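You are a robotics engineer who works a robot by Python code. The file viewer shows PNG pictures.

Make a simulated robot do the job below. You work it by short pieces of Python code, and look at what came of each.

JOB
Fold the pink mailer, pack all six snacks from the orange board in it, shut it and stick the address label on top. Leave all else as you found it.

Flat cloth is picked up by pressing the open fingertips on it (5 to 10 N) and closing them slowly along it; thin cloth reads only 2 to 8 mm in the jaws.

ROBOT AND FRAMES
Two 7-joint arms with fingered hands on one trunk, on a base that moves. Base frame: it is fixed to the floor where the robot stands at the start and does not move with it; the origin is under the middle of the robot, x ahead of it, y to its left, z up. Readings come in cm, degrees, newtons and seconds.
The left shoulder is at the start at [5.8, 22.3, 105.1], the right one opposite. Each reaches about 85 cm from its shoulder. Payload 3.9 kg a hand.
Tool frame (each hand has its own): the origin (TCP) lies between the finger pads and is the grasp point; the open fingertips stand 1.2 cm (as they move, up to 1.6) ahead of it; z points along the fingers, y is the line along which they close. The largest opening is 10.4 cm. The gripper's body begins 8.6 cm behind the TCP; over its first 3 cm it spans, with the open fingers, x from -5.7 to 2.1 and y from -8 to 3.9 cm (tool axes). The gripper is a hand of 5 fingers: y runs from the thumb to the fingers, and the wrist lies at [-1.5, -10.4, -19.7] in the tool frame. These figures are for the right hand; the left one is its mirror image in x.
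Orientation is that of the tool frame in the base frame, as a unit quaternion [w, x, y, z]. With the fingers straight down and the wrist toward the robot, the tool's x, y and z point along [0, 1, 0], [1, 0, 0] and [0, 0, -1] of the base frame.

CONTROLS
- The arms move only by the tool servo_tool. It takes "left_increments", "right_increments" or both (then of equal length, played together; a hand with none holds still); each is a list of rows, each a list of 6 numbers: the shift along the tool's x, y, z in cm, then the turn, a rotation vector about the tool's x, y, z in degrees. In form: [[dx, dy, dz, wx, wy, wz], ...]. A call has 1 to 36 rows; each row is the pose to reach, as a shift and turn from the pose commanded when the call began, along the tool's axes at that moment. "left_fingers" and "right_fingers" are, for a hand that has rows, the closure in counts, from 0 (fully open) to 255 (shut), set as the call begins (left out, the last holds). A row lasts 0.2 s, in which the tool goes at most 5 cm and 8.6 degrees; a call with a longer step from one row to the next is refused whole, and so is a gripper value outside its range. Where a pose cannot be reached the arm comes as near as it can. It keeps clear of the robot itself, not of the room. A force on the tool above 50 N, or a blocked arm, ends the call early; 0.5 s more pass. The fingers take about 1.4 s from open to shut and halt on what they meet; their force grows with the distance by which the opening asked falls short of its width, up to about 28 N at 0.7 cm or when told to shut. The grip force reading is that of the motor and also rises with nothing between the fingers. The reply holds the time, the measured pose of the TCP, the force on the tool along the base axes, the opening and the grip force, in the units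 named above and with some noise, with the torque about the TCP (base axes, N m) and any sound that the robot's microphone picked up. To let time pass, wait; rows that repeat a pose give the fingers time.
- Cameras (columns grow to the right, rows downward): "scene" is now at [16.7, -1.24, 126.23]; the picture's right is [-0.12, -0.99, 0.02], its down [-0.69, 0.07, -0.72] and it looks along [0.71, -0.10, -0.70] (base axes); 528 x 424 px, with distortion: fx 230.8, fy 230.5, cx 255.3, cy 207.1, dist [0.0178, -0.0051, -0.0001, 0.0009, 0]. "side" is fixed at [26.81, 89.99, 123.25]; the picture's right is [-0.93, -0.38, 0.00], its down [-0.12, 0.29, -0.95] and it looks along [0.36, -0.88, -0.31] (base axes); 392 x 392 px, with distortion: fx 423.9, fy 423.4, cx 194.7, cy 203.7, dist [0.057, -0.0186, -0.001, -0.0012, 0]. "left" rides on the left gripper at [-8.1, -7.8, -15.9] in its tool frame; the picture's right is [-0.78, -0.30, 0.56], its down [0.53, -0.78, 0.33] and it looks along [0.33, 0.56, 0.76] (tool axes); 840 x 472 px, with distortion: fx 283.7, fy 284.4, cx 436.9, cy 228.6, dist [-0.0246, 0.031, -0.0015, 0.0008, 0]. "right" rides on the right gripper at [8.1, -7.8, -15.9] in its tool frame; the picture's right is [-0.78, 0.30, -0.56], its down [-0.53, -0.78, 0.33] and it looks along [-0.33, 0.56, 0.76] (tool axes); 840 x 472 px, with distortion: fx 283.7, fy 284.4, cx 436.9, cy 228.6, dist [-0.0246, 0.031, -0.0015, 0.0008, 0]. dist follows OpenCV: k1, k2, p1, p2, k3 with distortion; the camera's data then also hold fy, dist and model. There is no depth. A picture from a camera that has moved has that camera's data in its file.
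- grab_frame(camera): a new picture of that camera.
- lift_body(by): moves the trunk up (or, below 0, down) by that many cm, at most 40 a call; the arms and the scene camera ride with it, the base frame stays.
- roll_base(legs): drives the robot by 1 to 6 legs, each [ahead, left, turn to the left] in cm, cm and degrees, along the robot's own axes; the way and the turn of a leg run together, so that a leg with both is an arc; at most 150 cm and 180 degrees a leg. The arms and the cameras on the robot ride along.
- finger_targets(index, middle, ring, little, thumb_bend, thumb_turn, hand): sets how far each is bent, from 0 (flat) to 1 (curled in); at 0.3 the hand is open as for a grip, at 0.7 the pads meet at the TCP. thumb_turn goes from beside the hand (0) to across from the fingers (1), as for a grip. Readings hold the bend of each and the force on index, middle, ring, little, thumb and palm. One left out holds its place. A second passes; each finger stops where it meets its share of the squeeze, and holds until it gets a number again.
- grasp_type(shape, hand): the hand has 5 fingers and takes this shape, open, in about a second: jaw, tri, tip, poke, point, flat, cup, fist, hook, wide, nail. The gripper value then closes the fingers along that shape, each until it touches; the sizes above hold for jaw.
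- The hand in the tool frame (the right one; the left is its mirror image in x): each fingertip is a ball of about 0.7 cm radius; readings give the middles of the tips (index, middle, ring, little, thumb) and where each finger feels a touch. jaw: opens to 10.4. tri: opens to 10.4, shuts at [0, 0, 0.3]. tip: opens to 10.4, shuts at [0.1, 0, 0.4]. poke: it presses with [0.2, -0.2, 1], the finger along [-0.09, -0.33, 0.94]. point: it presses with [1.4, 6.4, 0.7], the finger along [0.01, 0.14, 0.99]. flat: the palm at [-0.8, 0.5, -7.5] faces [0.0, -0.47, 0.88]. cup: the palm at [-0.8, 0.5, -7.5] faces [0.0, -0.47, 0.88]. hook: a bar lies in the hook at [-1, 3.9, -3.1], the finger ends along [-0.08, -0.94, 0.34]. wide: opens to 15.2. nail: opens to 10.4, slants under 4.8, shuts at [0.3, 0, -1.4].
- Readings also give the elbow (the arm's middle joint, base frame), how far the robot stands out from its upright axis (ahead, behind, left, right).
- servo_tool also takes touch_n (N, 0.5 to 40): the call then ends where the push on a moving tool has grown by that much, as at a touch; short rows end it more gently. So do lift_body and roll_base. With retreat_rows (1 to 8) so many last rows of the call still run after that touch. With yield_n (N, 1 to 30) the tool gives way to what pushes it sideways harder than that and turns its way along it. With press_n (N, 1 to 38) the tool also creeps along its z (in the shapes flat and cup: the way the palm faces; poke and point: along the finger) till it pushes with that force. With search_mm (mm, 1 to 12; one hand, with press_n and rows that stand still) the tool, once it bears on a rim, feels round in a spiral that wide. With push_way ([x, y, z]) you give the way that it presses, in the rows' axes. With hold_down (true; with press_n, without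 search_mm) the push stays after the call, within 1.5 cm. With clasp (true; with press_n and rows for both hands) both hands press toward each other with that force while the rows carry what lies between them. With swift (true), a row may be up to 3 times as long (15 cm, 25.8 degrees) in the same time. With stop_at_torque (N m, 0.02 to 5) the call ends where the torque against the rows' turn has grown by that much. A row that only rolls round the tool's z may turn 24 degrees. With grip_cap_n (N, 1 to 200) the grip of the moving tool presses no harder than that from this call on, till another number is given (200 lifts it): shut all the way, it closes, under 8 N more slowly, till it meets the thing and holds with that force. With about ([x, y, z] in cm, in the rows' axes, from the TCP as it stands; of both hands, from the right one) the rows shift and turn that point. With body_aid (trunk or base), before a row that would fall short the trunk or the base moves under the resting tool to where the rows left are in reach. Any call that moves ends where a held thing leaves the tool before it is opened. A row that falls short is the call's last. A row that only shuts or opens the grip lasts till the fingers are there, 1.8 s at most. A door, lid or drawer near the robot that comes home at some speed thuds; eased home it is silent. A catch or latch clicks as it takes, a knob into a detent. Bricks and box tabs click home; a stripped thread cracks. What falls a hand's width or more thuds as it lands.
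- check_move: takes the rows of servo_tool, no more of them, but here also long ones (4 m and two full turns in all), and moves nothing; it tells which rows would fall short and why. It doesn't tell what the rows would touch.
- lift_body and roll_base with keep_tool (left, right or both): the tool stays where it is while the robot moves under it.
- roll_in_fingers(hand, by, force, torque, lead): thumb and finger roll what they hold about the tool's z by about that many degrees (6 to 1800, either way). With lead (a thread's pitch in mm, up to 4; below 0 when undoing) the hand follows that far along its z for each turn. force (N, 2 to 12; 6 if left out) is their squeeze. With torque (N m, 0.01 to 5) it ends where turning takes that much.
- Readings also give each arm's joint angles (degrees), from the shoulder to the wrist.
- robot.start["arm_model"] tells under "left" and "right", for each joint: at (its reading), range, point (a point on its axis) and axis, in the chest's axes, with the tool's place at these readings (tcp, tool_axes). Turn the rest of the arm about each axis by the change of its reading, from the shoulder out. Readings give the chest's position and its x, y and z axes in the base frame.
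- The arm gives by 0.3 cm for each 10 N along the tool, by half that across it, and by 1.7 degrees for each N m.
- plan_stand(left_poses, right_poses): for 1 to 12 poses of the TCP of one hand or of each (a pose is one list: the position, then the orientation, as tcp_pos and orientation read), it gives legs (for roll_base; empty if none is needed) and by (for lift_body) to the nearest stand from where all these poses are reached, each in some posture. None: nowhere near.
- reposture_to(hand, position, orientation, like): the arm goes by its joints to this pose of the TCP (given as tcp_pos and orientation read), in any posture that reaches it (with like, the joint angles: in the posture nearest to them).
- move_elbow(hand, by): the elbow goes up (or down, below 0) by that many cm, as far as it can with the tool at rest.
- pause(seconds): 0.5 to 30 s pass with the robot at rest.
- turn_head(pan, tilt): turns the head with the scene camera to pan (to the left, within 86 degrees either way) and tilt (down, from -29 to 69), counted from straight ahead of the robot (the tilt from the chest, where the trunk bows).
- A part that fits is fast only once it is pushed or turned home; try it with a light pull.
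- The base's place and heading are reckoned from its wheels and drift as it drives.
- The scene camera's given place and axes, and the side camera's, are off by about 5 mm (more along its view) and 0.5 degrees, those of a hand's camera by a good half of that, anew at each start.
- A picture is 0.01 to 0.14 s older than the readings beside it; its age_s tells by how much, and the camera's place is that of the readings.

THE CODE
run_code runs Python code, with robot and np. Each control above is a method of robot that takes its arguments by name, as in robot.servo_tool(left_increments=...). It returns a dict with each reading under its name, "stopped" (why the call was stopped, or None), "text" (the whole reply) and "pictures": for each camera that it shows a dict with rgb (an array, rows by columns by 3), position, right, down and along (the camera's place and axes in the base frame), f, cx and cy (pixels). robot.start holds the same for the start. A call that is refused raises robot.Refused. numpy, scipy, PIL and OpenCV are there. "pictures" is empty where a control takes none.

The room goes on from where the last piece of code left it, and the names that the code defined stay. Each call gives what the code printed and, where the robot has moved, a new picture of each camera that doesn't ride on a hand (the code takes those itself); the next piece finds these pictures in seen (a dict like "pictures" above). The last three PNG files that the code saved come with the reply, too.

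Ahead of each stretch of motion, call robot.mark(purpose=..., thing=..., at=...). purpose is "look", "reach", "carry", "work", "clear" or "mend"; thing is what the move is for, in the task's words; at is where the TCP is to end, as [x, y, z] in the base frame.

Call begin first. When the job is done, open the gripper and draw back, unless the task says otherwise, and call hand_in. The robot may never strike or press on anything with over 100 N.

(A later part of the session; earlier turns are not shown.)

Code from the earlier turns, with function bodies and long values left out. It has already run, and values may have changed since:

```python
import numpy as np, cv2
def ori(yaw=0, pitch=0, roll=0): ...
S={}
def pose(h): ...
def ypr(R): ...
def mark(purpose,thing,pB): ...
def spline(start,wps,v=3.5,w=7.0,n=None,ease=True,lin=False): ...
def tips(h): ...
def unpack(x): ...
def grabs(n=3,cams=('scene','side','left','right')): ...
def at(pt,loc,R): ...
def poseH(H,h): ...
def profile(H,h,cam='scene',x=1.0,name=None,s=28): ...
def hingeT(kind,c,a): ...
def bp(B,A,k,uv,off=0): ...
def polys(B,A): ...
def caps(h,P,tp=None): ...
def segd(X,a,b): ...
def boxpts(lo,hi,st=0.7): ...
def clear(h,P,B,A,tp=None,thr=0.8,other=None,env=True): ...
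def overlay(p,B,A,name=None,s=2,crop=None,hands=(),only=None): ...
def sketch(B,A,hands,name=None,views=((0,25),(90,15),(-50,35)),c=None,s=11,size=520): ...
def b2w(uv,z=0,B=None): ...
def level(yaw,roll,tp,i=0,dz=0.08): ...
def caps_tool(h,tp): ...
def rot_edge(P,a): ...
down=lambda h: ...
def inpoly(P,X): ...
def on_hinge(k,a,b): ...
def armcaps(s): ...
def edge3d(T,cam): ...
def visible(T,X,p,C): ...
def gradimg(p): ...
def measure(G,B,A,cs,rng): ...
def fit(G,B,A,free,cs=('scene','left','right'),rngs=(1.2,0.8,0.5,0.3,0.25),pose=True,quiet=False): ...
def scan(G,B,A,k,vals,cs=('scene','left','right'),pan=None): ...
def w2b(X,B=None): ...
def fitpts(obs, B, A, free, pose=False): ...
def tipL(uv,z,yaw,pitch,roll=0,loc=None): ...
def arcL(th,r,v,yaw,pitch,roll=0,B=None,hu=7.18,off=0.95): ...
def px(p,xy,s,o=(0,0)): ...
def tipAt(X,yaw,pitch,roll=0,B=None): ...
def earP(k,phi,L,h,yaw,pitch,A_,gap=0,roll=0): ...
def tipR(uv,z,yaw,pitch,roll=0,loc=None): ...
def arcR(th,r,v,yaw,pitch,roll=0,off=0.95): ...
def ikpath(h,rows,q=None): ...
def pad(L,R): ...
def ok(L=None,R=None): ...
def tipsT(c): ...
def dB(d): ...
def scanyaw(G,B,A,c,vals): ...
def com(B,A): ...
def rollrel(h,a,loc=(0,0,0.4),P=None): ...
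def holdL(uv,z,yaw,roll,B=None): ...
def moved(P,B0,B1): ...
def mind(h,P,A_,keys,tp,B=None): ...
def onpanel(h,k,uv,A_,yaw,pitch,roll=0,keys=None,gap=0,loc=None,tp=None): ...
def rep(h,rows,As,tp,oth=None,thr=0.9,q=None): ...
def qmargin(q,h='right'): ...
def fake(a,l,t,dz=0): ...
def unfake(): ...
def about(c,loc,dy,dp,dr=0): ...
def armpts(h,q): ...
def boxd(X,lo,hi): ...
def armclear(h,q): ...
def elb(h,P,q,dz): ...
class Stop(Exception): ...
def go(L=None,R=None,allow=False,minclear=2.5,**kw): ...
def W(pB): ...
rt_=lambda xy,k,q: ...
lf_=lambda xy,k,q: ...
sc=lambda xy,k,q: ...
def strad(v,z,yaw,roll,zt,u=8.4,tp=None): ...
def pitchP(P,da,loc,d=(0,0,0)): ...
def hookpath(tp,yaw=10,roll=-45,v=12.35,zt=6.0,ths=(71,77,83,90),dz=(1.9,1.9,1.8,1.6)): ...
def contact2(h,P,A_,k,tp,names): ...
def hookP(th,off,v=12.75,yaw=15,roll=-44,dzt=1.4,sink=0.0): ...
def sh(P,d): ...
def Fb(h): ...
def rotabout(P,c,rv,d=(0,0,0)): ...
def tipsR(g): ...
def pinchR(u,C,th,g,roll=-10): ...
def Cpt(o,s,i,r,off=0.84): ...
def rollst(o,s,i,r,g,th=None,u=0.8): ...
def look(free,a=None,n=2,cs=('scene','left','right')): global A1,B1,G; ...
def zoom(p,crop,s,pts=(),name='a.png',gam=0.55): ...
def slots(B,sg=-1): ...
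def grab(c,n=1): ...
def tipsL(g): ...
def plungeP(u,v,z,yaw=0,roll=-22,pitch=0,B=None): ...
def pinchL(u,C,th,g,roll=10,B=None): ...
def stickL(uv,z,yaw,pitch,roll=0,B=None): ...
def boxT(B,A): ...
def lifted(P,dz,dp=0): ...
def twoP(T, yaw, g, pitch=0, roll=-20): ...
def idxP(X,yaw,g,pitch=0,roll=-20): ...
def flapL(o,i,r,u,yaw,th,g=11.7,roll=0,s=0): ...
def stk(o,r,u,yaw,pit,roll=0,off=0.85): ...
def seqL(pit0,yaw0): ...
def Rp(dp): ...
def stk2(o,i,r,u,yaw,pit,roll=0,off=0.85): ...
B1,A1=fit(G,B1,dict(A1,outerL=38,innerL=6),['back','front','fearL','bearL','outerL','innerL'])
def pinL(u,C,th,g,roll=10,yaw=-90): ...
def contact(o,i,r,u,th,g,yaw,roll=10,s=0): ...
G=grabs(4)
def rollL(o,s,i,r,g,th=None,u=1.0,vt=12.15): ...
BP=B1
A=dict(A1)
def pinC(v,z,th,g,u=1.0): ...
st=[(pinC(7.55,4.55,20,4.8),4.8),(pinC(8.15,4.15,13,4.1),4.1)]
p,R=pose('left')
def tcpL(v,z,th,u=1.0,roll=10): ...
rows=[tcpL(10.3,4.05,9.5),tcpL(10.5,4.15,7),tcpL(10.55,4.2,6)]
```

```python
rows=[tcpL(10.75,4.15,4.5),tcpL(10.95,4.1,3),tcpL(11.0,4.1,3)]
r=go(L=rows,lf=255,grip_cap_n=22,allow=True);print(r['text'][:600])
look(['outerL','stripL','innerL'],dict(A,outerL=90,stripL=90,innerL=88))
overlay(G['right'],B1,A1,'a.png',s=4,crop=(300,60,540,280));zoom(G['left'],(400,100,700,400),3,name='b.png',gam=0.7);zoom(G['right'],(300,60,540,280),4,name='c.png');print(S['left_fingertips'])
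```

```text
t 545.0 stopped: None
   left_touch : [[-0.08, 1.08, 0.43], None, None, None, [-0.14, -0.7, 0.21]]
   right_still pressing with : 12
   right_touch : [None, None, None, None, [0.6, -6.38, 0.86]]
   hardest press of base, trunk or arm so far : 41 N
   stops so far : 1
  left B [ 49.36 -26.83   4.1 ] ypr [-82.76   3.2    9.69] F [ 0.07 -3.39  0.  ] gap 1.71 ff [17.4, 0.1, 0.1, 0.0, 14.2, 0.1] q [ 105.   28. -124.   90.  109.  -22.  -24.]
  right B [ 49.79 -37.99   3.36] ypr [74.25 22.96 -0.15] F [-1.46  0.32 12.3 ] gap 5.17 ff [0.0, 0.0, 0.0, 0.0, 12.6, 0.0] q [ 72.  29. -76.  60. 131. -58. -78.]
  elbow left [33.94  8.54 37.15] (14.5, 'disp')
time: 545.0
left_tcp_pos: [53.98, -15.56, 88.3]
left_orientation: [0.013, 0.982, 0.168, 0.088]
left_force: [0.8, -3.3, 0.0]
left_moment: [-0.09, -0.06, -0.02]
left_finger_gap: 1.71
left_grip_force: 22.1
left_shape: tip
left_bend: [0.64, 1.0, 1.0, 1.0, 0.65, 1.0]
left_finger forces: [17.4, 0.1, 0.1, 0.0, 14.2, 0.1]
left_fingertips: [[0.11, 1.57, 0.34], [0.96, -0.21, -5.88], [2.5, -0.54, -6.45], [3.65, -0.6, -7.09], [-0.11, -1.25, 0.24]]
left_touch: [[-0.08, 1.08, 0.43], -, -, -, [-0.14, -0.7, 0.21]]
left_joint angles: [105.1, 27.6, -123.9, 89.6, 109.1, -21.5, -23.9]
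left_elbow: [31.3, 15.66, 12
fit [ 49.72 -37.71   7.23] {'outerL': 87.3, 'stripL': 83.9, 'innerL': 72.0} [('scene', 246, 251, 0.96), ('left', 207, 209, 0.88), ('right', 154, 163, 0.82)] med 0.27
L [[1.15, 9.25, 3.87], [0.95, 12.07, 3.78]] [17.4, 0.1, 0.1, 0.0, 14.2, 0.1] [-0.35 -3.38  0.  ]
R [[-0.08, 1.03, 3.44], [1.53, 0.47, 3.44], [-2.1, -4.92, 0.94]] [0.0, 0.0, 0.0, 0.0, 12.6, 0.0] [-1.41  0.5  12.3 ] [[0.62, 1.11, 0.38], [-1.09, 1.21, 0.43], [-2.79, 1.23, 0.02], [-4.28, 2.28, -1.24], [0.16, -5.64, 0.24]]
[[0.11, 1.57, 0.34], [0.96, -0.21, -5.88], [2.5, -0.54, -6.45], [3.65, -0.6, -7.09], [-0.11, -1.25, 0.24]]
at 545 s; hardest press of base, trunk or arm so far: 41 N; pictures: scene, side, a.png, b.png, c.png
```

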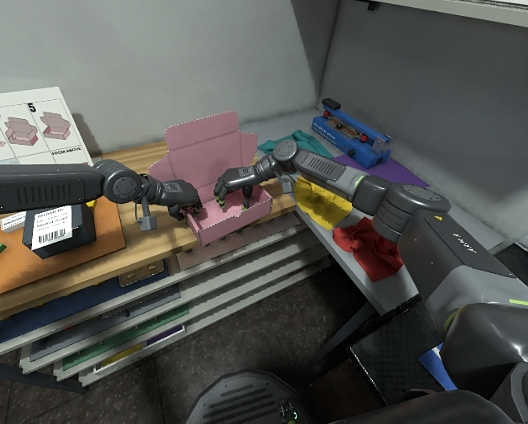

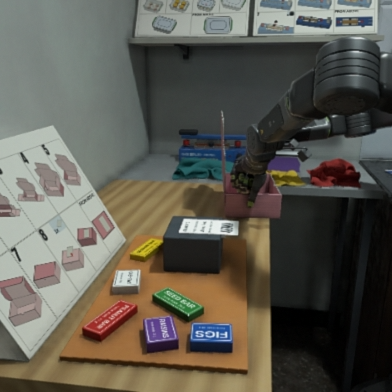

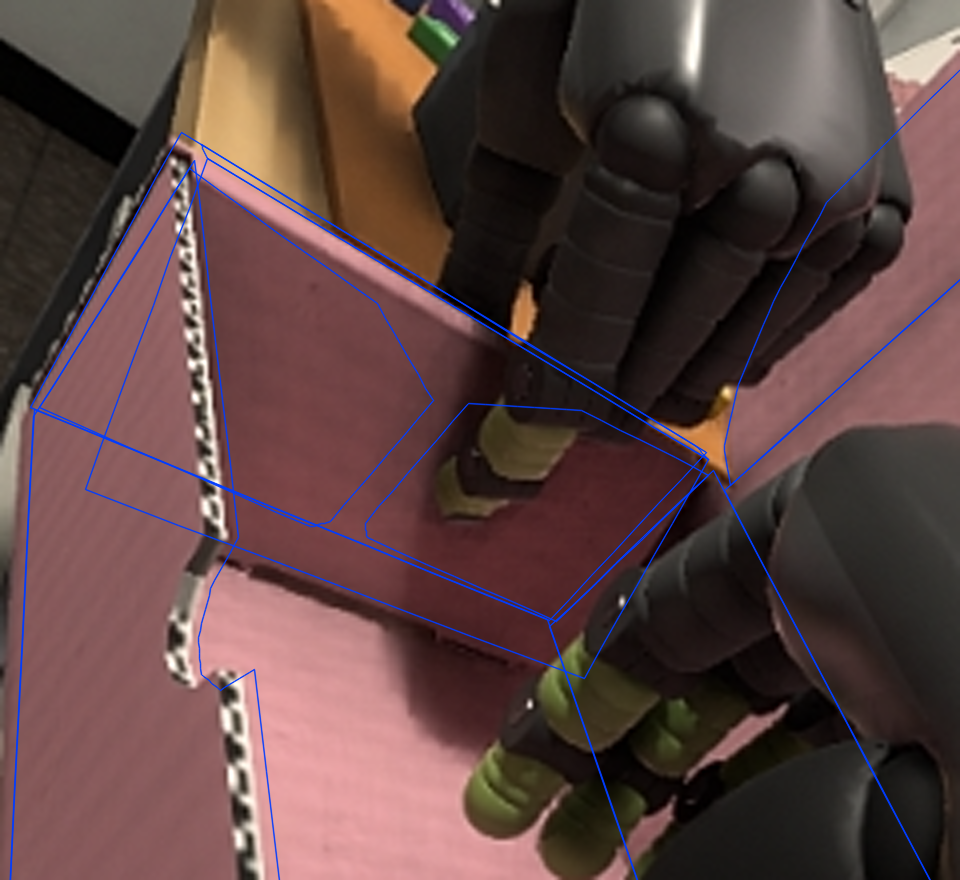

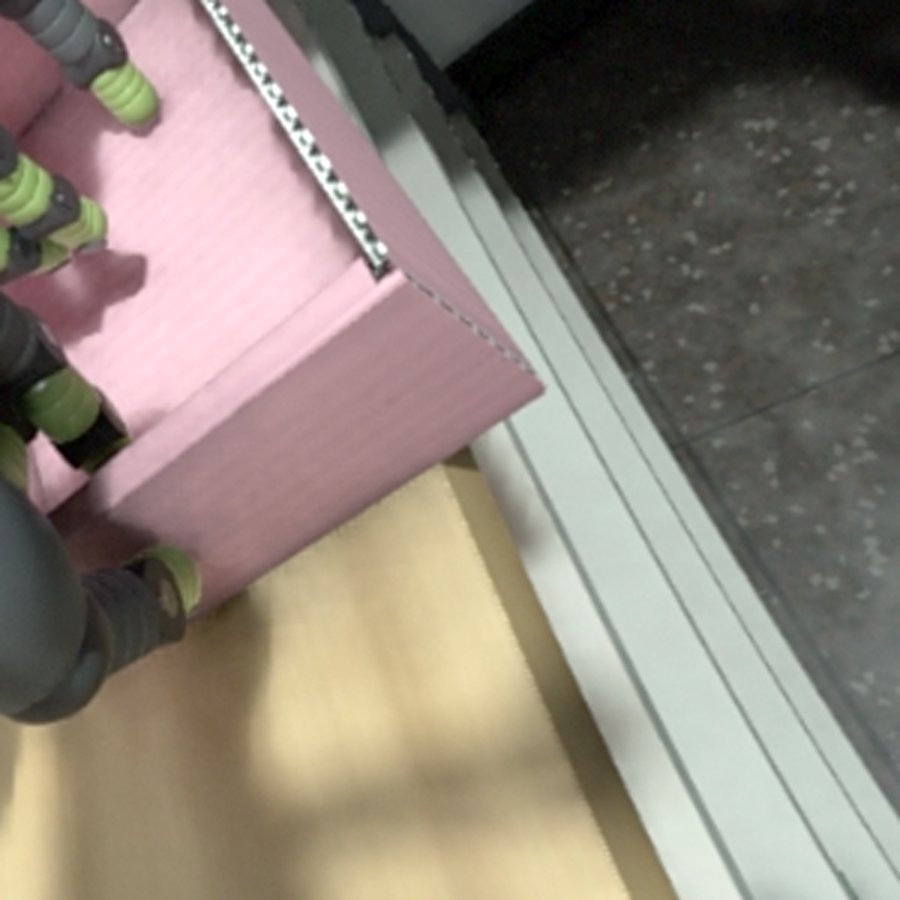

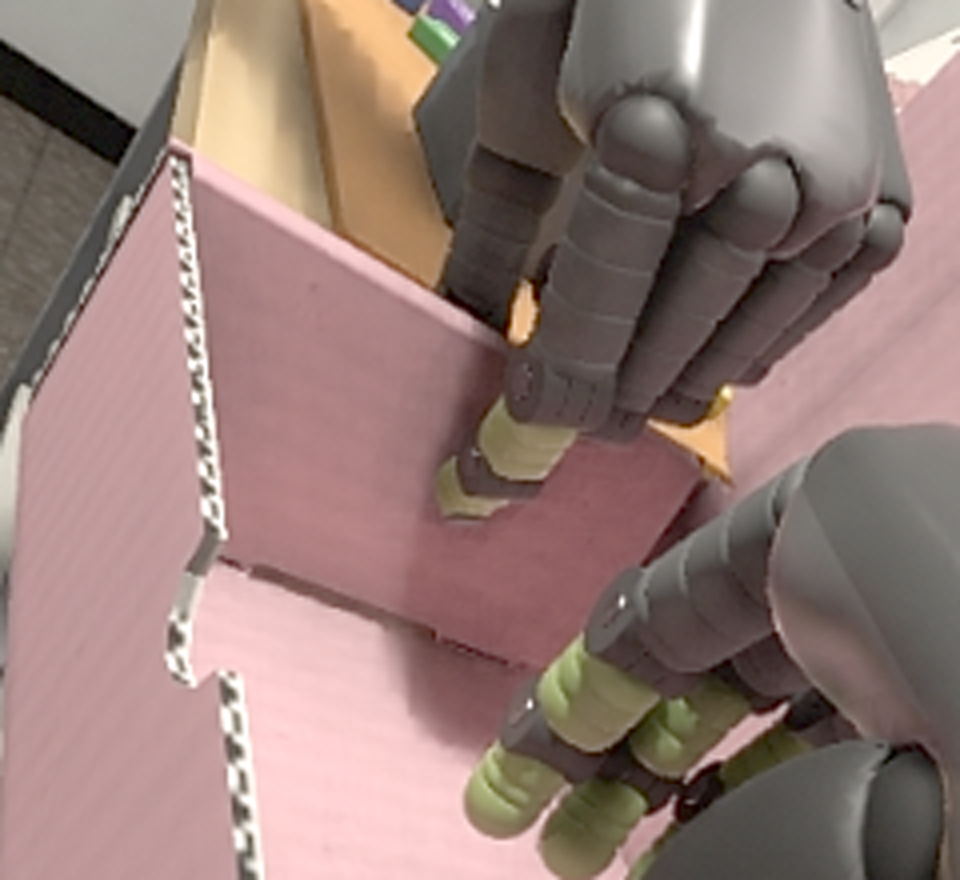

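```python
p,R=pose('left');y0,p0,r0=ypr(R);c0=p+R@np.array([0,0.16,0.3])
rows=[at(c0+[0,0,0.03*k],[0,0.16,0.3],ori(y0,p0+d,r0)) for k,d in enumerate((3,7,11,14))]
r=go(L=rows,grip_cap_n=27,allow=True)
look(['outerL','stripL','innerL'],dict(A,outerL=90,stripL=85,innerL=90))
zoom(G['left'],(400,100,700,400),3,name='b.png',gam=0.7);zoom(G['right'],(300,60,540,280),4,name='c.png');print(S['left_fingertips'])
```

```text
t 547.0 stopped: None
   left_touch : [[-0.13, 0.59, 0.11], None, None, None, [-0.08, -0.39, 0.29]]
   right_still pressing with : 12
   right_touch : [None, None, None, None, [0.55, -6.31, 0.81]]
   hardest press of base, trunk or arm so far : 41 N
   stops so far : 1
  left B [ 49.28 -26.53   4.08] ypr [-82.95  16.85   9.56] F [-1.04 -0.08  0.5 ] gap 1.36 ff [8.7, 0.0, 0.0, 0.0, 8.3, 0.0] q [  91.   38. -108.   91.  116.  -19.  -44.]
  right B [ 49.82 -37.9    3.43] ypr [74.49 22.85 -0.08] F [-0.41 -0.01 12.7 ] gap 5.25 ff [0.0, 0.0, 0.0, 0.0, 12.5, 0.0] q [ 72.  29. -76.  60. 131. -59. -79.]
  elbow left [32.46 14.22 30.61] (9.3, 'disp')
fit [ 49.67 -37.63   7.02] {'outerL': 89.8, 'stripL': 68.5, 'innerL': 108.5} [('scene', 250, 250, 0.98), ('left', 241, 254, 0.82), ('right', 177, 181, 0.88)] med 0.33
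L [[0.85, 9.96, 4.08], [0.98, 11.79, 3.63]] [8.7, 0.0, 0.0, 0.0, 8.3, 0.0] [-1.04  0.05  0.5 ]
R [[-0.0, 1.03, 3.51], [1.62, 0.48, 3.51], [-2.0, -4.91, 1.06]] [0.0, 0.0, 0.0, 0.0, 12.5, 0.0] [-0.41  0.04 12.7 ] [[0.62, 1.11, 0.38], [-1.09, 1.21, 0.43], [-2.79, 1.23, 0.02], [-4.28, 2.28, -1.24], [0.19, -5.6, 0.21]]
[[-0.12, 1.06, 0.3], [0.96, -0.21, -5.88], [2.52, -0.4, -6.63], [3.65, -0.47, -7.12], [-0.07, -0.82, 0.22]]
at 547 s; hardest press of base, trunk or arm so far: 41 N; pictures: scene, side, b.png, c.png
```

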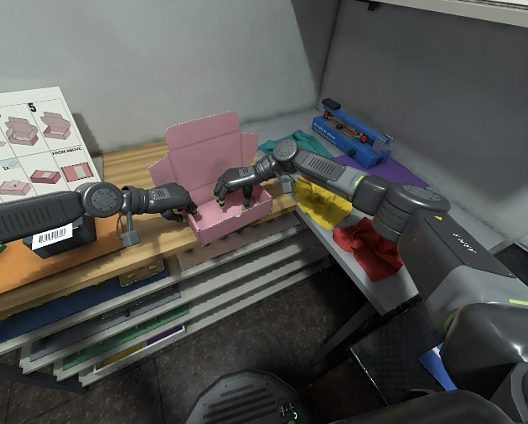

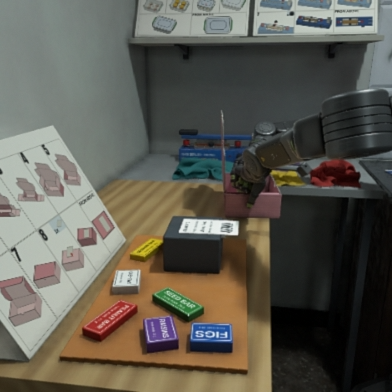

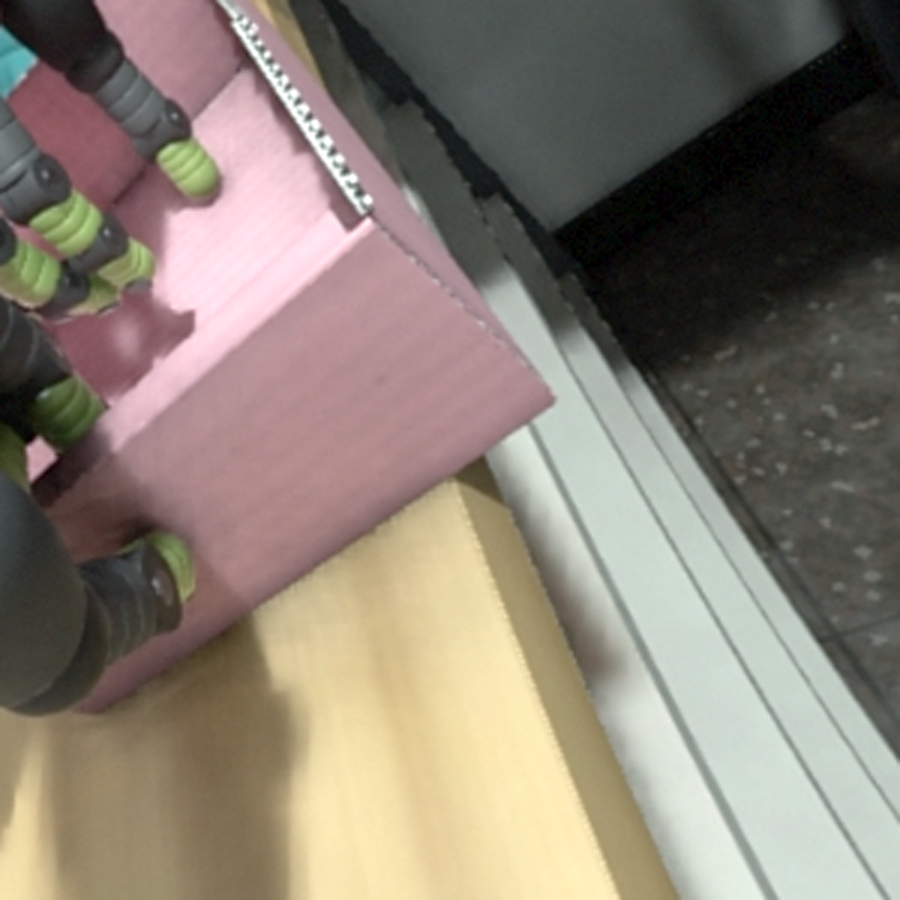

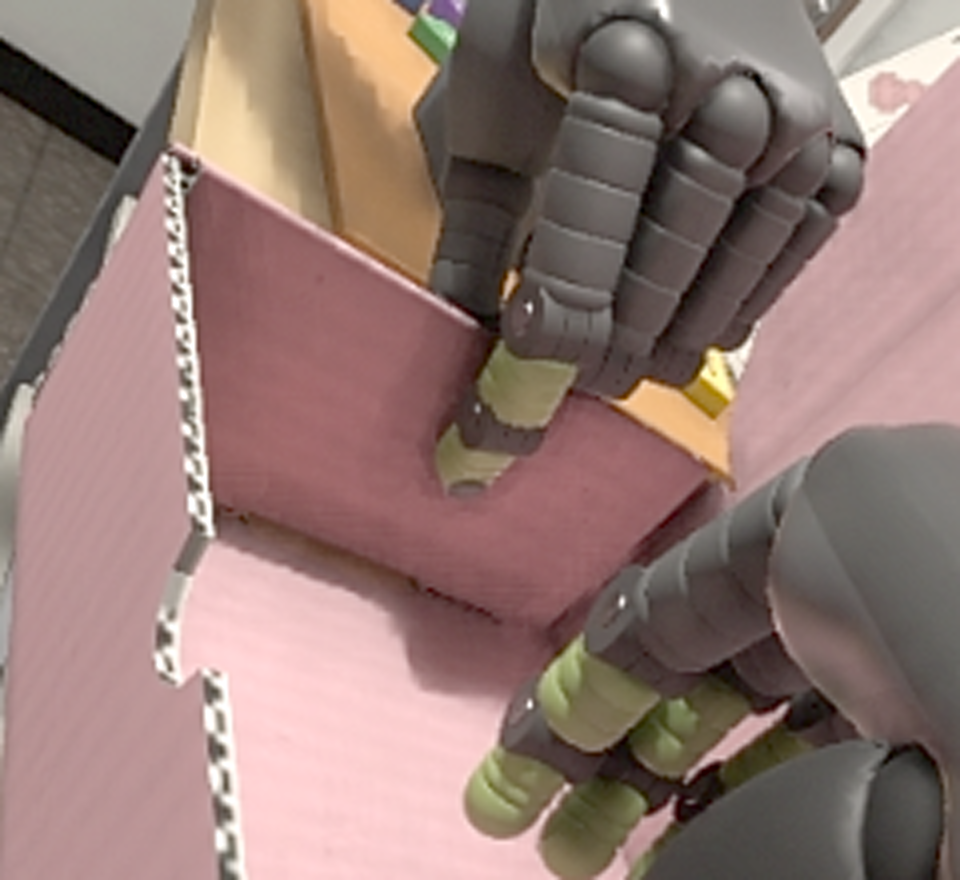

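```python
p,R=pose('left');y0,p0,r0=ypr(R);c0=p+R@np.array([0,0.12,0.3])
rows=[at(c0-[0,0,0.06*k],[0,0.12,0.3],ori(y0,p0-d,r0)) for k,d in enumerate((4,9,13,15))]
r=go(L=rows,grip_cap_n=16,allow=True)
p,R=pose('left')
r=go(L=[(p-[0,0,0.3],R),(p-[0,0,0.6],R)],grip_cap_n=12,press_n=26,push_way=down('left'),allow=True)
look(['outerL','stripL','innerL','front','back'],dict(A,outerL=90,stripL=90,innerL=90))
zoom(G['left'],(400,100,700,400),3,name='b.png',gam=0.7);zoom(G['right'],(300,60,540,280),4,name='c.png');print(S['left_fingertips'])
```

```text
t 548.8 stopped: None
   left_touch : [[-0.09, 0.46, 0.31], None, None, None, [-0.1, -0.42, 0.13]]
   right_still pressing with : 12
   right_touch : [None, None, None, None, [0.6, -6.35, 0.77]]
   hardest press of base, trunk or arm so far : 41 N
   stops so far : 1
  left B [ 49.41 -26.62   4.17] ypr [-82.85   2.14   9.65] F [0.13 0.59 1.3 ] gap 1.23 ff [5.1, 0.0, 0.0, 0.1, 4.3, 0.1] q [ 106.   27. -125.   89.  110.  -22.  -24.]
  right B [ 49.81 -37.92   3.43] ypr [74.49 22.85 -0.08] F [-0.46 -0.21 12.6 ] gap 5.23 ff [0.0, 0.0, 0.0, 0.0, 11.9, 0.0] q [ 72.  29. -76.  60. 131. -58. -78.]
  elbow left [33.79  8.32 37.17] (14.7, 'disp')
t 549.8 stopped: None
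   left_touch : [[-0.14, 0.36, 0.12], [0.99, 0.35, -3.16], None, None, [-0.03, -0.51, 0.26]]
   right_still pressing with : 12
   right_touch : [None, None, None, None, [0.53, -6.29, 0.79]]
   heard : click, click
   hardest press of base, trunk or arm so far : 41 N
   stops so far : 1
  left B [ 49.45 -26.73   3.35] ypr [-82.68   2.48  10.17] F [-0.51  0.01 15.7 ] gap 1.22 ff [8.3, 10.8, 0.0, 0.0, 10.5, 0.0] q [ 105.   27. -125.   89.  109.  -21.  -24.]
  right B [ 49.63 -37.96   3.37] ypr [74.36 23.1  -0.17] F [ 0.14  0.17 11.4 ] gap 5.24 ff [0.0, 0.0, 0.1, 0.1, 11.7, 0.0] q [ 72.  29. -76.  60. 131. -59. -79.]
  elbow left [33.97  8.3  36.61] (14.2, 'disp')
fit [ 49.72 -37.72   7.02] {'outerL': 88.4, 'stripL': 72.6, 'innerL': 103.4, 'front': 90.9, 'back': 89.0} [('scene', 240, 242, 0.98), ('left', 197, 205, 0.8), ('right', 166, 169, 0.86)] med 0.26
L [[1.12, 9.97, 3.17], [1.04, 12.06, 3.06]] [8.3, 10.8, 0.0, 0.0, 10.5, 0.0] [-0.5   0.07 15.7 ]
R [[-0.23, 1.09, 3.45], [1.39, 0.53, 3.45], [-2.18, -4.85, 0.93]] [0.0, 0.0, 0.1, 0.1, 11.7, 0.0] [ 0.16  0.16 11.4 ] [[0.62, 1.11, 0.38], [-1.09, 1.21, 0.43], [-2.79, 1.23, 0.02], [-4.28, 2.28, -1.24], [0.14, -5.61, 0.26]]
[[0.0, 0.96, 0.22], [0.89, -0.17, -6.18], [2.52, -0.4, -6.63], [3.65, -0.47, -7.12], [-0.08, -1.13, 0.23]]
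at 550 s; hardest press of base, trunk or arm so far: 41 N; pictures: scene, side, b.png, c.png
```

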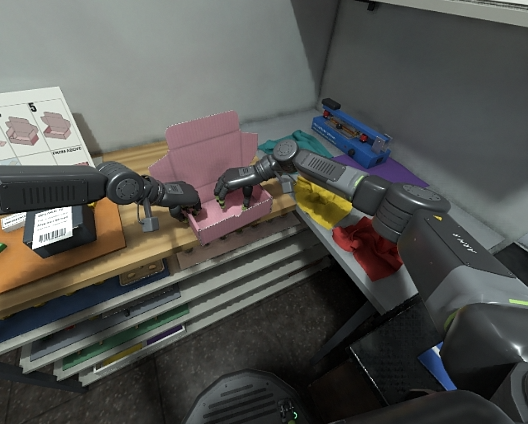

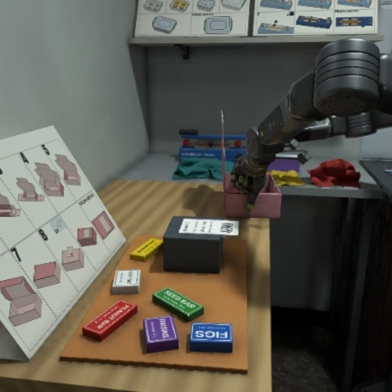

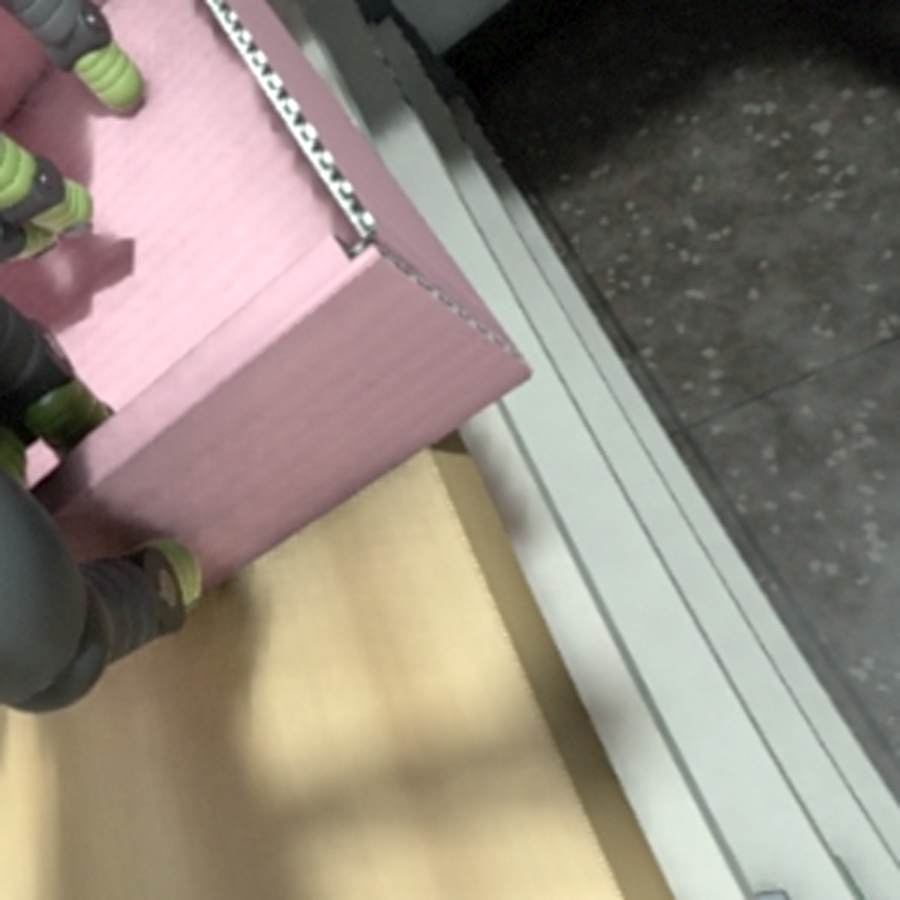

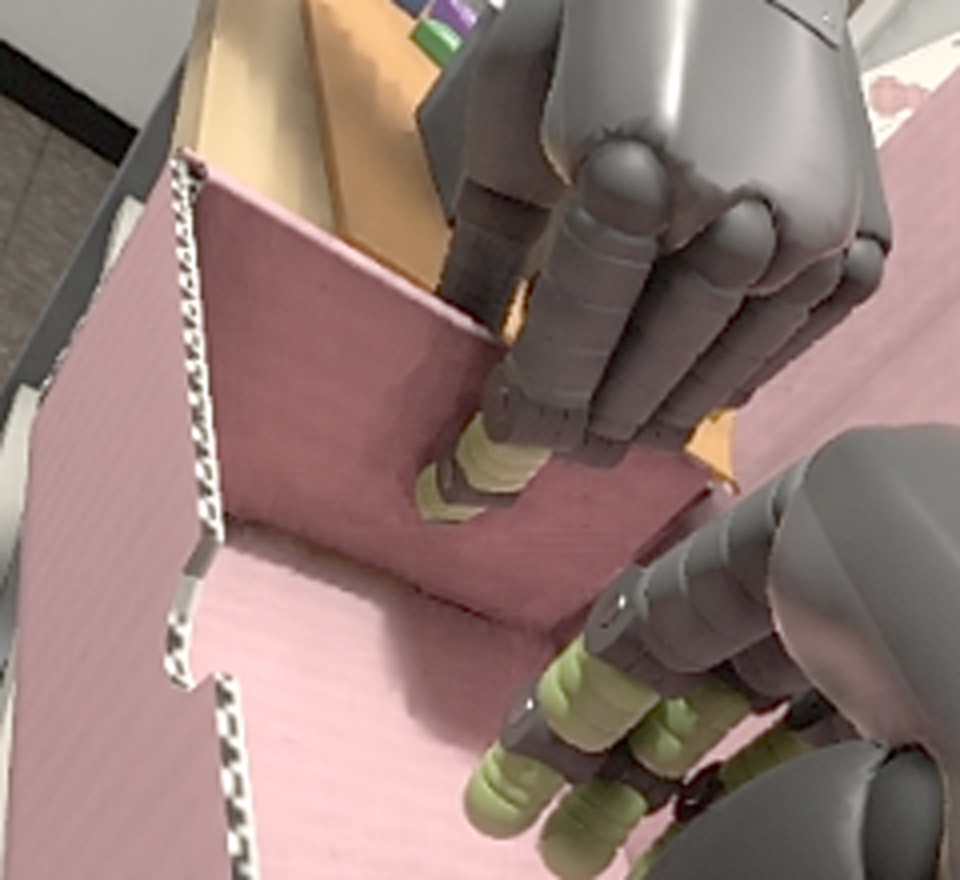

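```python
BP=B1;A=dict(A1,outerL=90,stripL=90,innerL=90,fearL=90,bearL=90)
p,R=pose('right');pl,Rl=pose('left')
wr=[(p+[0,0,4.5]+dB((-0.5,-0.5)),R),(p+[0,0,9.5]+dB((-2.5,-4)),ori(52+BP[2],16,0))]
rowsR=spline((p,R),wr)
print([clear('right',P,BP,A,thr=1.5) for P in rowsR])
mark('clear','pink mailer',wr[-1][0])
go(L=[(pl-[0,0,0.2],Rl),(pl-[0,0,0.35],Rl)],R=rowsR,allow=True)
G=grabs(5)
B1,A1=fit(G,BP,A,['outerR','stripR','innerR','outerL','stripL','innerL','front','back'])
print(Fb('left'))
zoom(G['left'],(380,60,640,300),4,name='b.png',gam=0.6);zoom(G['right'],(200,60,640,400),2.5,name='c.png')
```

```text
[{}, {}, {}, {}, {}]
t 552.0 stopped: None
   left_touch : [[-0.23, 0.38, 0.18], [0.93, 0.39, -3.2], None, None, [-0.12, -0.56, 0.24]]
   hardest press of base, trunk or arm so far : 41 N
   stops so far : 1
  left B [ 49.36 -26.77   3.14] ypr [-82.68   2.5   10.29] F [-1.49  2.07 22.2 ] gap 1.29 ff [7.9, 13.7, 0.0, 0.0, 12.8, 0.1] q [ 104.   27. -125.   89.  109.  -21.  -24.]
  right B [ 47.76 -42.31  12.04] ypr [59.09 16.85  0.29] F [0.09 0.39 0.4 ] gap 5.4 ff [0.1, 0.0, 0.0, 0.1, 0.1, 0.0] q [ 84.  44. -83.  82. 120. -48. -47.]
  elbow left [33.93  8.15 36.9 ] (14.2, 'disp')
  elbow right [ 12.9  -67.93  28.11] (14.9, 'shelf')
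fit [ 49.74 -37.74   7.04] {'outerR': 88.8, 'stripR': 92.1, 'innerR': 88.2, 'outerL': 89.1, 'stripL': 79.7, 'innerL': 100.3, 'front': 91.5, 'back': 89.2} [('scene', 288, 288, 0.99), ('left', 295, 317, 0.76), ('right', 252, 252, 0.95)] med 0.25
[-1.22  2.24 22.2 ]
at 552 s; hardest press of base, trunk or arm so far: 41 N; pictures: scene, side, b.png, c.png
```

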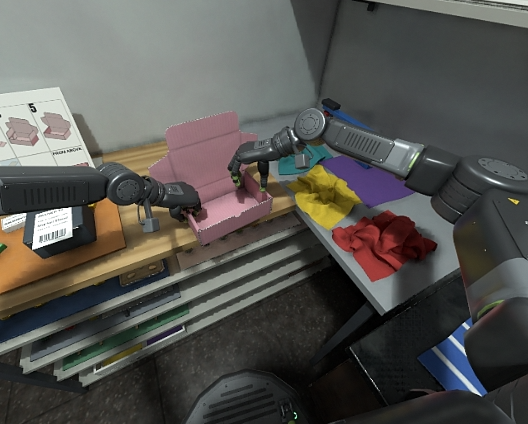

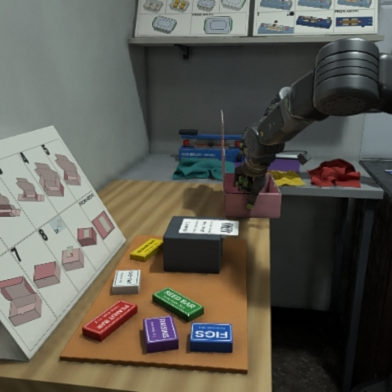

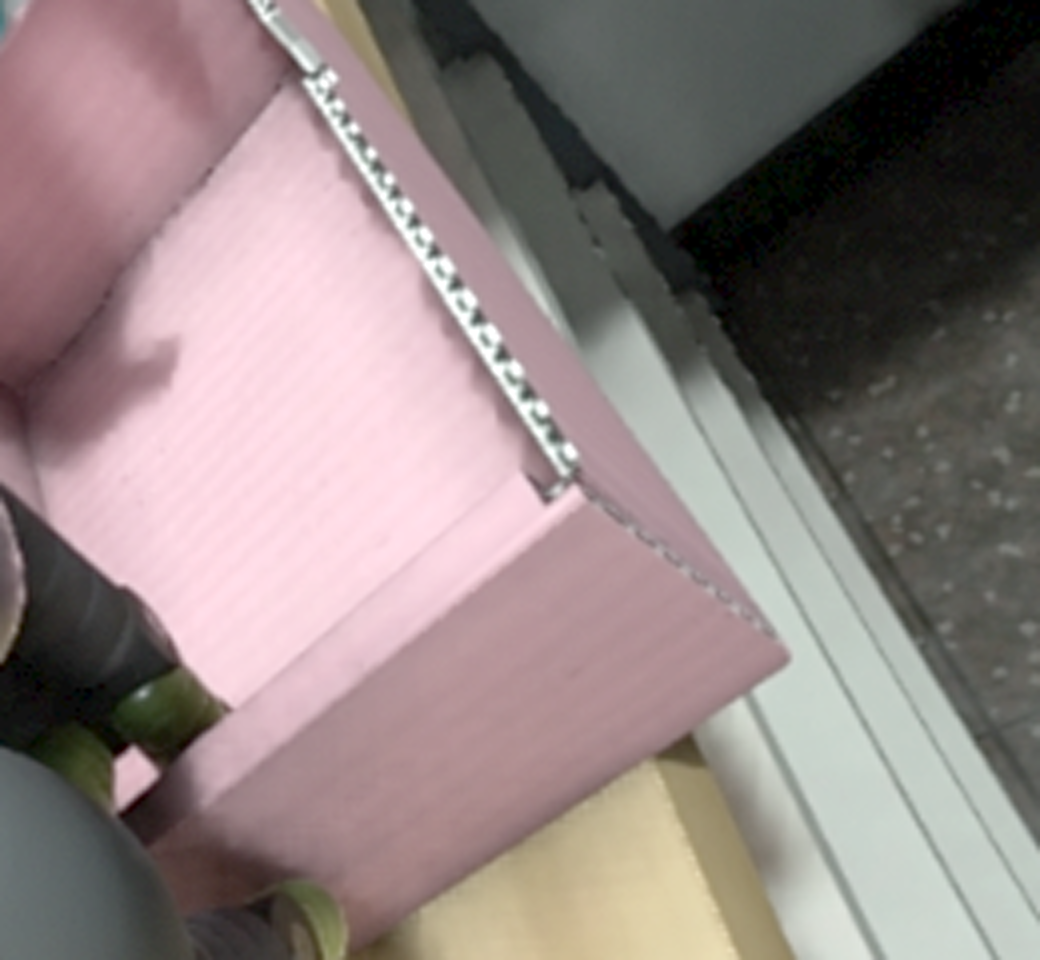

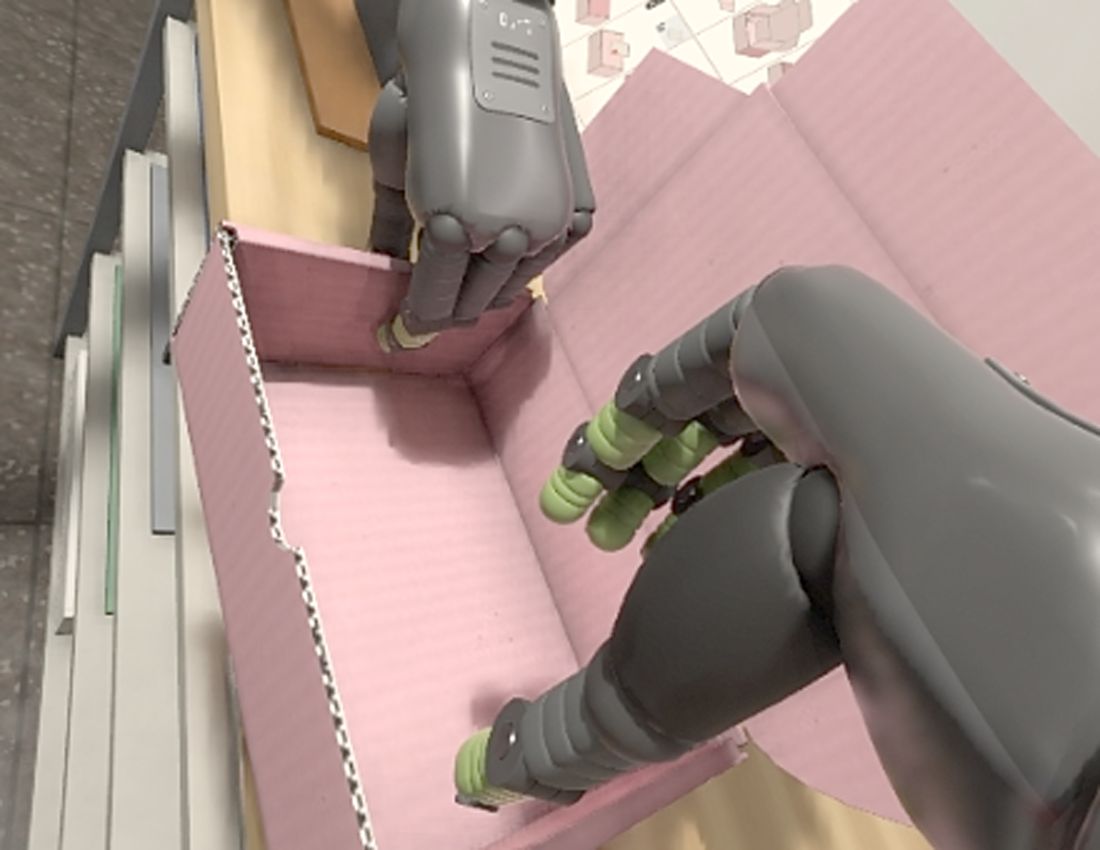

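```python
BP=B1
BT=np.array([54.5,-26.0,0.0])
pl,Rl=pose('left');P0=(pl+[0,0,0.75],Rl)
Pe=moved(P0,BP,BT)
rows=[P0]+spline(P0,[Pe],v=2.6)
print(len(rows),Pe[0],[clear('left',P,BT,A,thr=2.5) for P in rows[-1:]])
mark('carry','pink mailer',Pe[0])
go(L=rows,grip_cap_n=20,press_n=3,push_way=down('left'),allow=True)
BP=BT.copy()
look(['front','back','lid','dustL','dustR','tuck'])
overlay(G['scene'],B1,A1,'a.png',s=4,crop=(60,80,300,280))
```

```text
8 [ 55.46 -15.07   3.89] [{'innerL:index2': -0.42, 'outerL:thumb2': -0.31, 'bearL:thumb2': -0.04, 'bearL:index2': 0.17, 'outerL:index2': 0.46, 'fearL:thumb2': 0.59, 'innerL:thumb2': 0.61}]
t 554.0 stopped: None
   left_touch : [[-0.16, 0.44, 0.33], [0.91, 0.54, -3.04], None, None, [-0.03, -0.48, 0.18]]
   hardest press of base, trunk or arm so far : 41 N
   stops so far : 1
  left B [ 55.53 -14.98   3.55] ypr [-89.91   2.35   9.79] F [-1.91 -1.22  4.  ] gap 0.97 ff [16.0, 5.6, 0.1, 0.0, 16.7, 0.0] q [  91.   42. -104.   76.  122.  -43.  -64.]
  right B [ 47.84 -42.19  12.  ] ypr [59.1  16.83  0.41] F [-0.52  1.34 -0.3 ] gap 5.4 ff [0.0, 0.1, 0.1, 0.0, 0.1, 0.0] q [ 84.  44. -83.  82. 120. -47. -47.]
  elbow left [31.71 16.03 30.53] (8.8, 'disp')
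fit [ 54.68 -26.08  -0.54] {'front': 84.1, 'back': 84.0, 'lid': 3.1, 'dustL': 17.1, 'dustR': -0.9, 'tuck': 9.5} [('scene', 241, 312, 0.49), ('left', 185, 318, 0.32), ('right', 222, 292, 0.54)] med 0.53
L [[0.57, 10.21, 3.27], [0.85, 12.04, 3.34]] [16.0, 5.6, 0.1, 0.0, 16.7, 0.0] [-1.91 -1.22  4.  ]
R [[-6.63, -14.85, 11.96], [-5.1, -15.62, 11.93], [-9.47, -20.76, 10.21]] [0.0, 0.1, 0.1, 0.0, 0.1, 0.0] [-0.52  1.34 -0.3 ] [[0.62, 1.11, 0.38], [-1.09, 1.21, 0.43], [-2.79, 1.23, 0.02], [-4.28, 2.28, -1.24], [0.07, -5.65, 0.16]]
at 554 s; hardest press of base, trunk or arm so far: 41 N; pictures: scene, side, a.png
```

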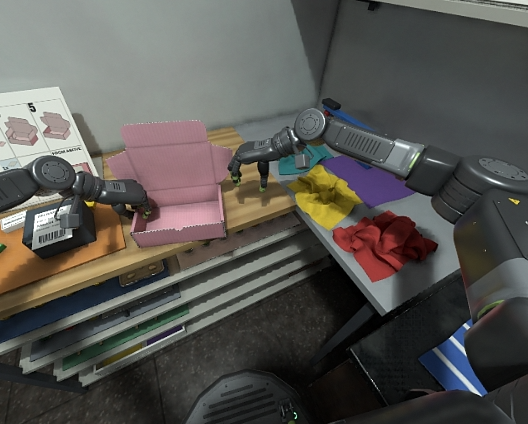

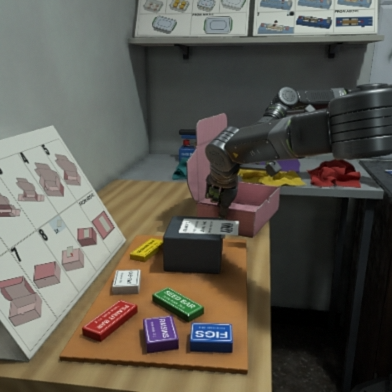

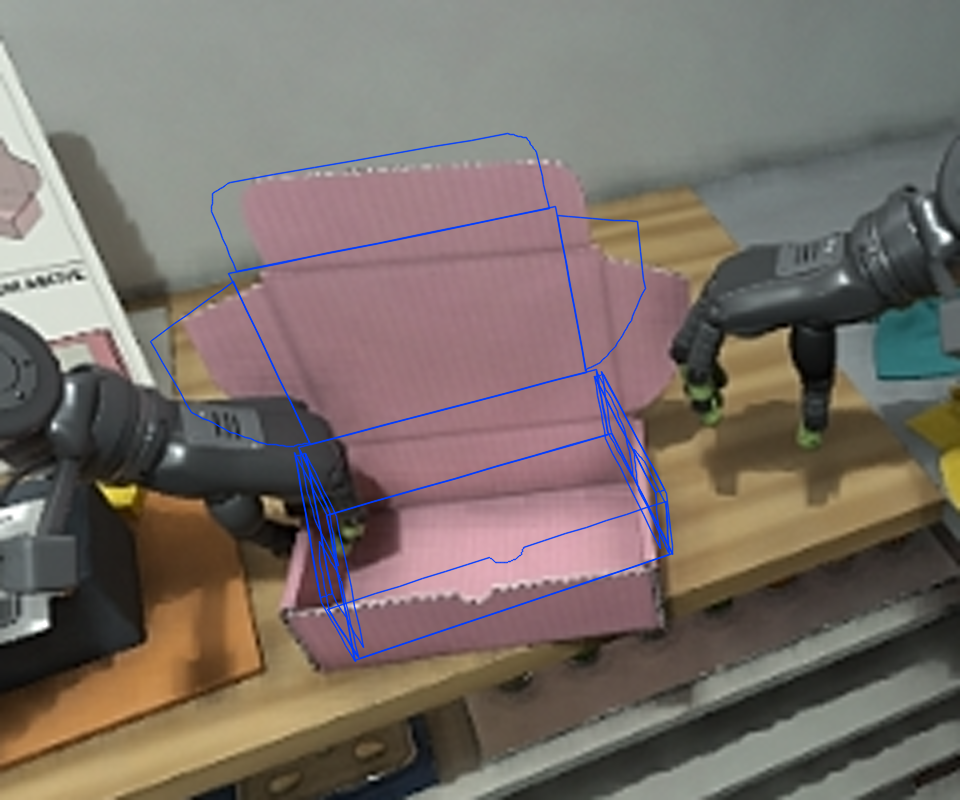

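```python
B1,A1=fit(G,[51.3,-25.3,-17],A,['front','back','lid','dustL','dustR','tuck'])
B1,A1=fit(G,B1,A1,['front','back','lid','dustL','dustR','tuck'])
overlay(G['scene'],B1,A1,'a.png',s=4,crop=(60,80,300,280));print(w2b(tips('left'),B1)[[0,4]],S['left_fingertips'],S['left_moment'])
```

```text
fit [ 51.5  -25.32 -16.08] {'front': 91.1, 'back': 88.1, 'lid': -0.8, 'dustL': 2.5, 'dustR': -1.4, 'tuck': 0.8} [('scene', 324, 324, 0.99), ('left', 233, 241, 0.87), ('right', 347, 367, 0.85)] med 0.26
fit [ 51.51 -25.31 -16.02] {'front': 91.1, 'back': 86.9, 'lid': 0.7, 'dustL': 3.6, 'dustR': 0.2, 'tuck': 0.8} [('scene', 324, 324, 0.99), ('left', 233, 241, 0.88), ('right', 342, 367, 0.85)] med 0.25
[[ 1.08 10.13  3.27]
 [ 0.86 11.98  3.34]] [[-0.23, 0.88, 0.28], [0.95, -0.24, -5.82], [2.52, -0.4, -6.63], [3.66, -0.59, -6.94], [0.08, -0.95, 0.19]] [0.03, -0.09, -0.02]
at 554 s; hardest press of base, trunk or arm so far: 41 N; pictures: a.png
```

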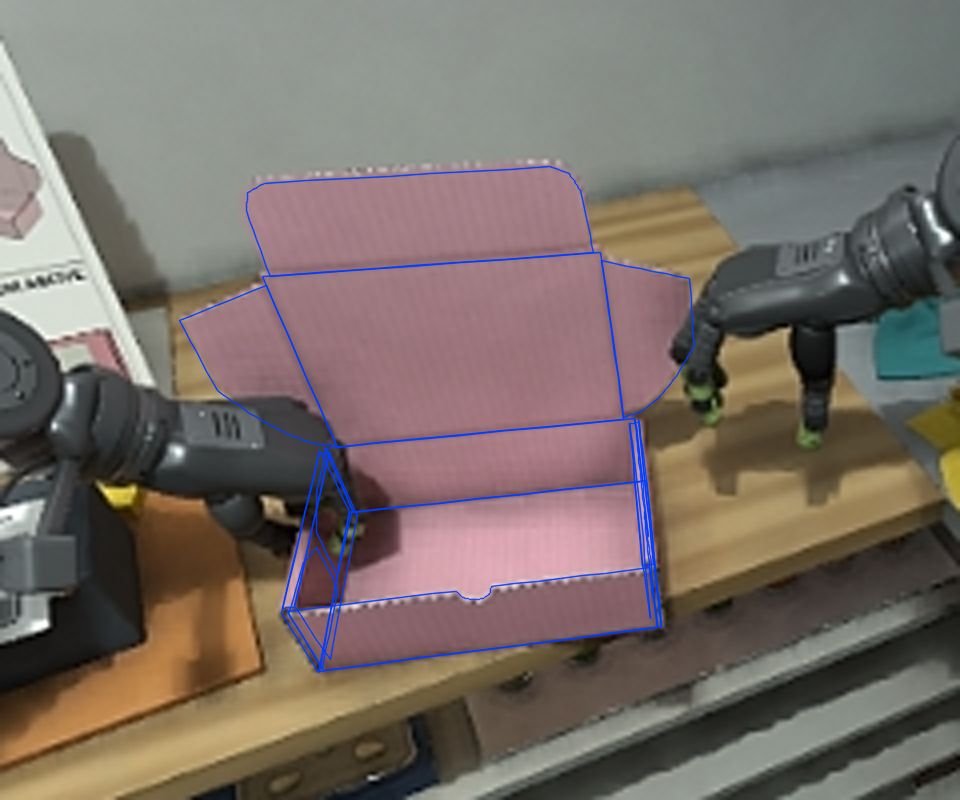

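```python
BP=B1;A=dict(A1)
pl,Rl=pose('left');y0,p0,r0=ypr(Rl)
rows=[(pl+[0,0,0.3],ori(y0+1,p0,r0))]+[(pl+[0,0,0.35],ori(y0+d,p0,r0)) for d in (5,11,16,19)]
go(L=rows,grip_cap_n=26,allow=True)
G=grabs(2)
best=None
def boxat(hd): 
    c=np.cos(np.radians(hd));s=np.sin(np.radians(hd));return np.array([pl[0]-(c*0.97-s*11.05),pl[1]-(s*0.97+c*11.05),hd])
for hd in (-12,-6,0,5):
    fit(G,boxat(hd),A,['back'],cs=('scene','right'))
overlay(G['scene'],boxat(0),A,'a.png',s=4,crop=(60,80,300,280))
```

```text
t 555.4 stopped: None
   left_touch : [[-0.16, 0.52, 0.21], [0.69, 0.65, -2.98], None, None, [-0.42, -0.46, 0.24]]
   hardest press of base, trunk or arm so far : 41 N
   stops so far : 1
  left B [ 55.62 -14.98   3.76] ypr [-70.81   2.29   9.73] F [ 0.27 -0.16 -0.8 ] gap 0.92 ff [14.4, 0.5, 0.0, 0.0, 14.8, 0.0] q [ 101.   42. -119.   86.  107.  -27.  -28.]
  right B [ 47.88 -42.17  11.99] ypr [59.1  16.83  0.41] F [ 0.13 -0.34  0.3 ] gap 5.4 ff [0.0, 0.1, 0.0, 0.1, 0.1, 0.0] q [ 84.  44. -83.  82. 120. -47. -47.]
  elbow left [31.57 16.13 34.3 ] (9.2, 'disp')
fit [ 52.23 -25.11 -11.32] {'back': 87.6} [('scene', 222, 304, 0.46), ('right', 221, 348, 0.34)] med 0.54
fit [ 53.13 -25.94  -4.68] {'back': 86.2} [('scene', 210, 308, 0.41), ('right', 183, 324, 0.31)] med 0.54
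fit [ 54.11 -25.93   0.57] {'back': 84.0} [('scene', 205, 310, 0.39), ('right', 194, 299, 0.36)] med 0.51
fit [ 56.1  -25.77   5.35] {'back': 84.9} [('scene', 217, 303, 0.45), ('right', 177, 260, 0.39)] med 0.53
at 555 s; hardest press of base, trunk or arm so far: 41 N; pictures: scene, side, a.png
```

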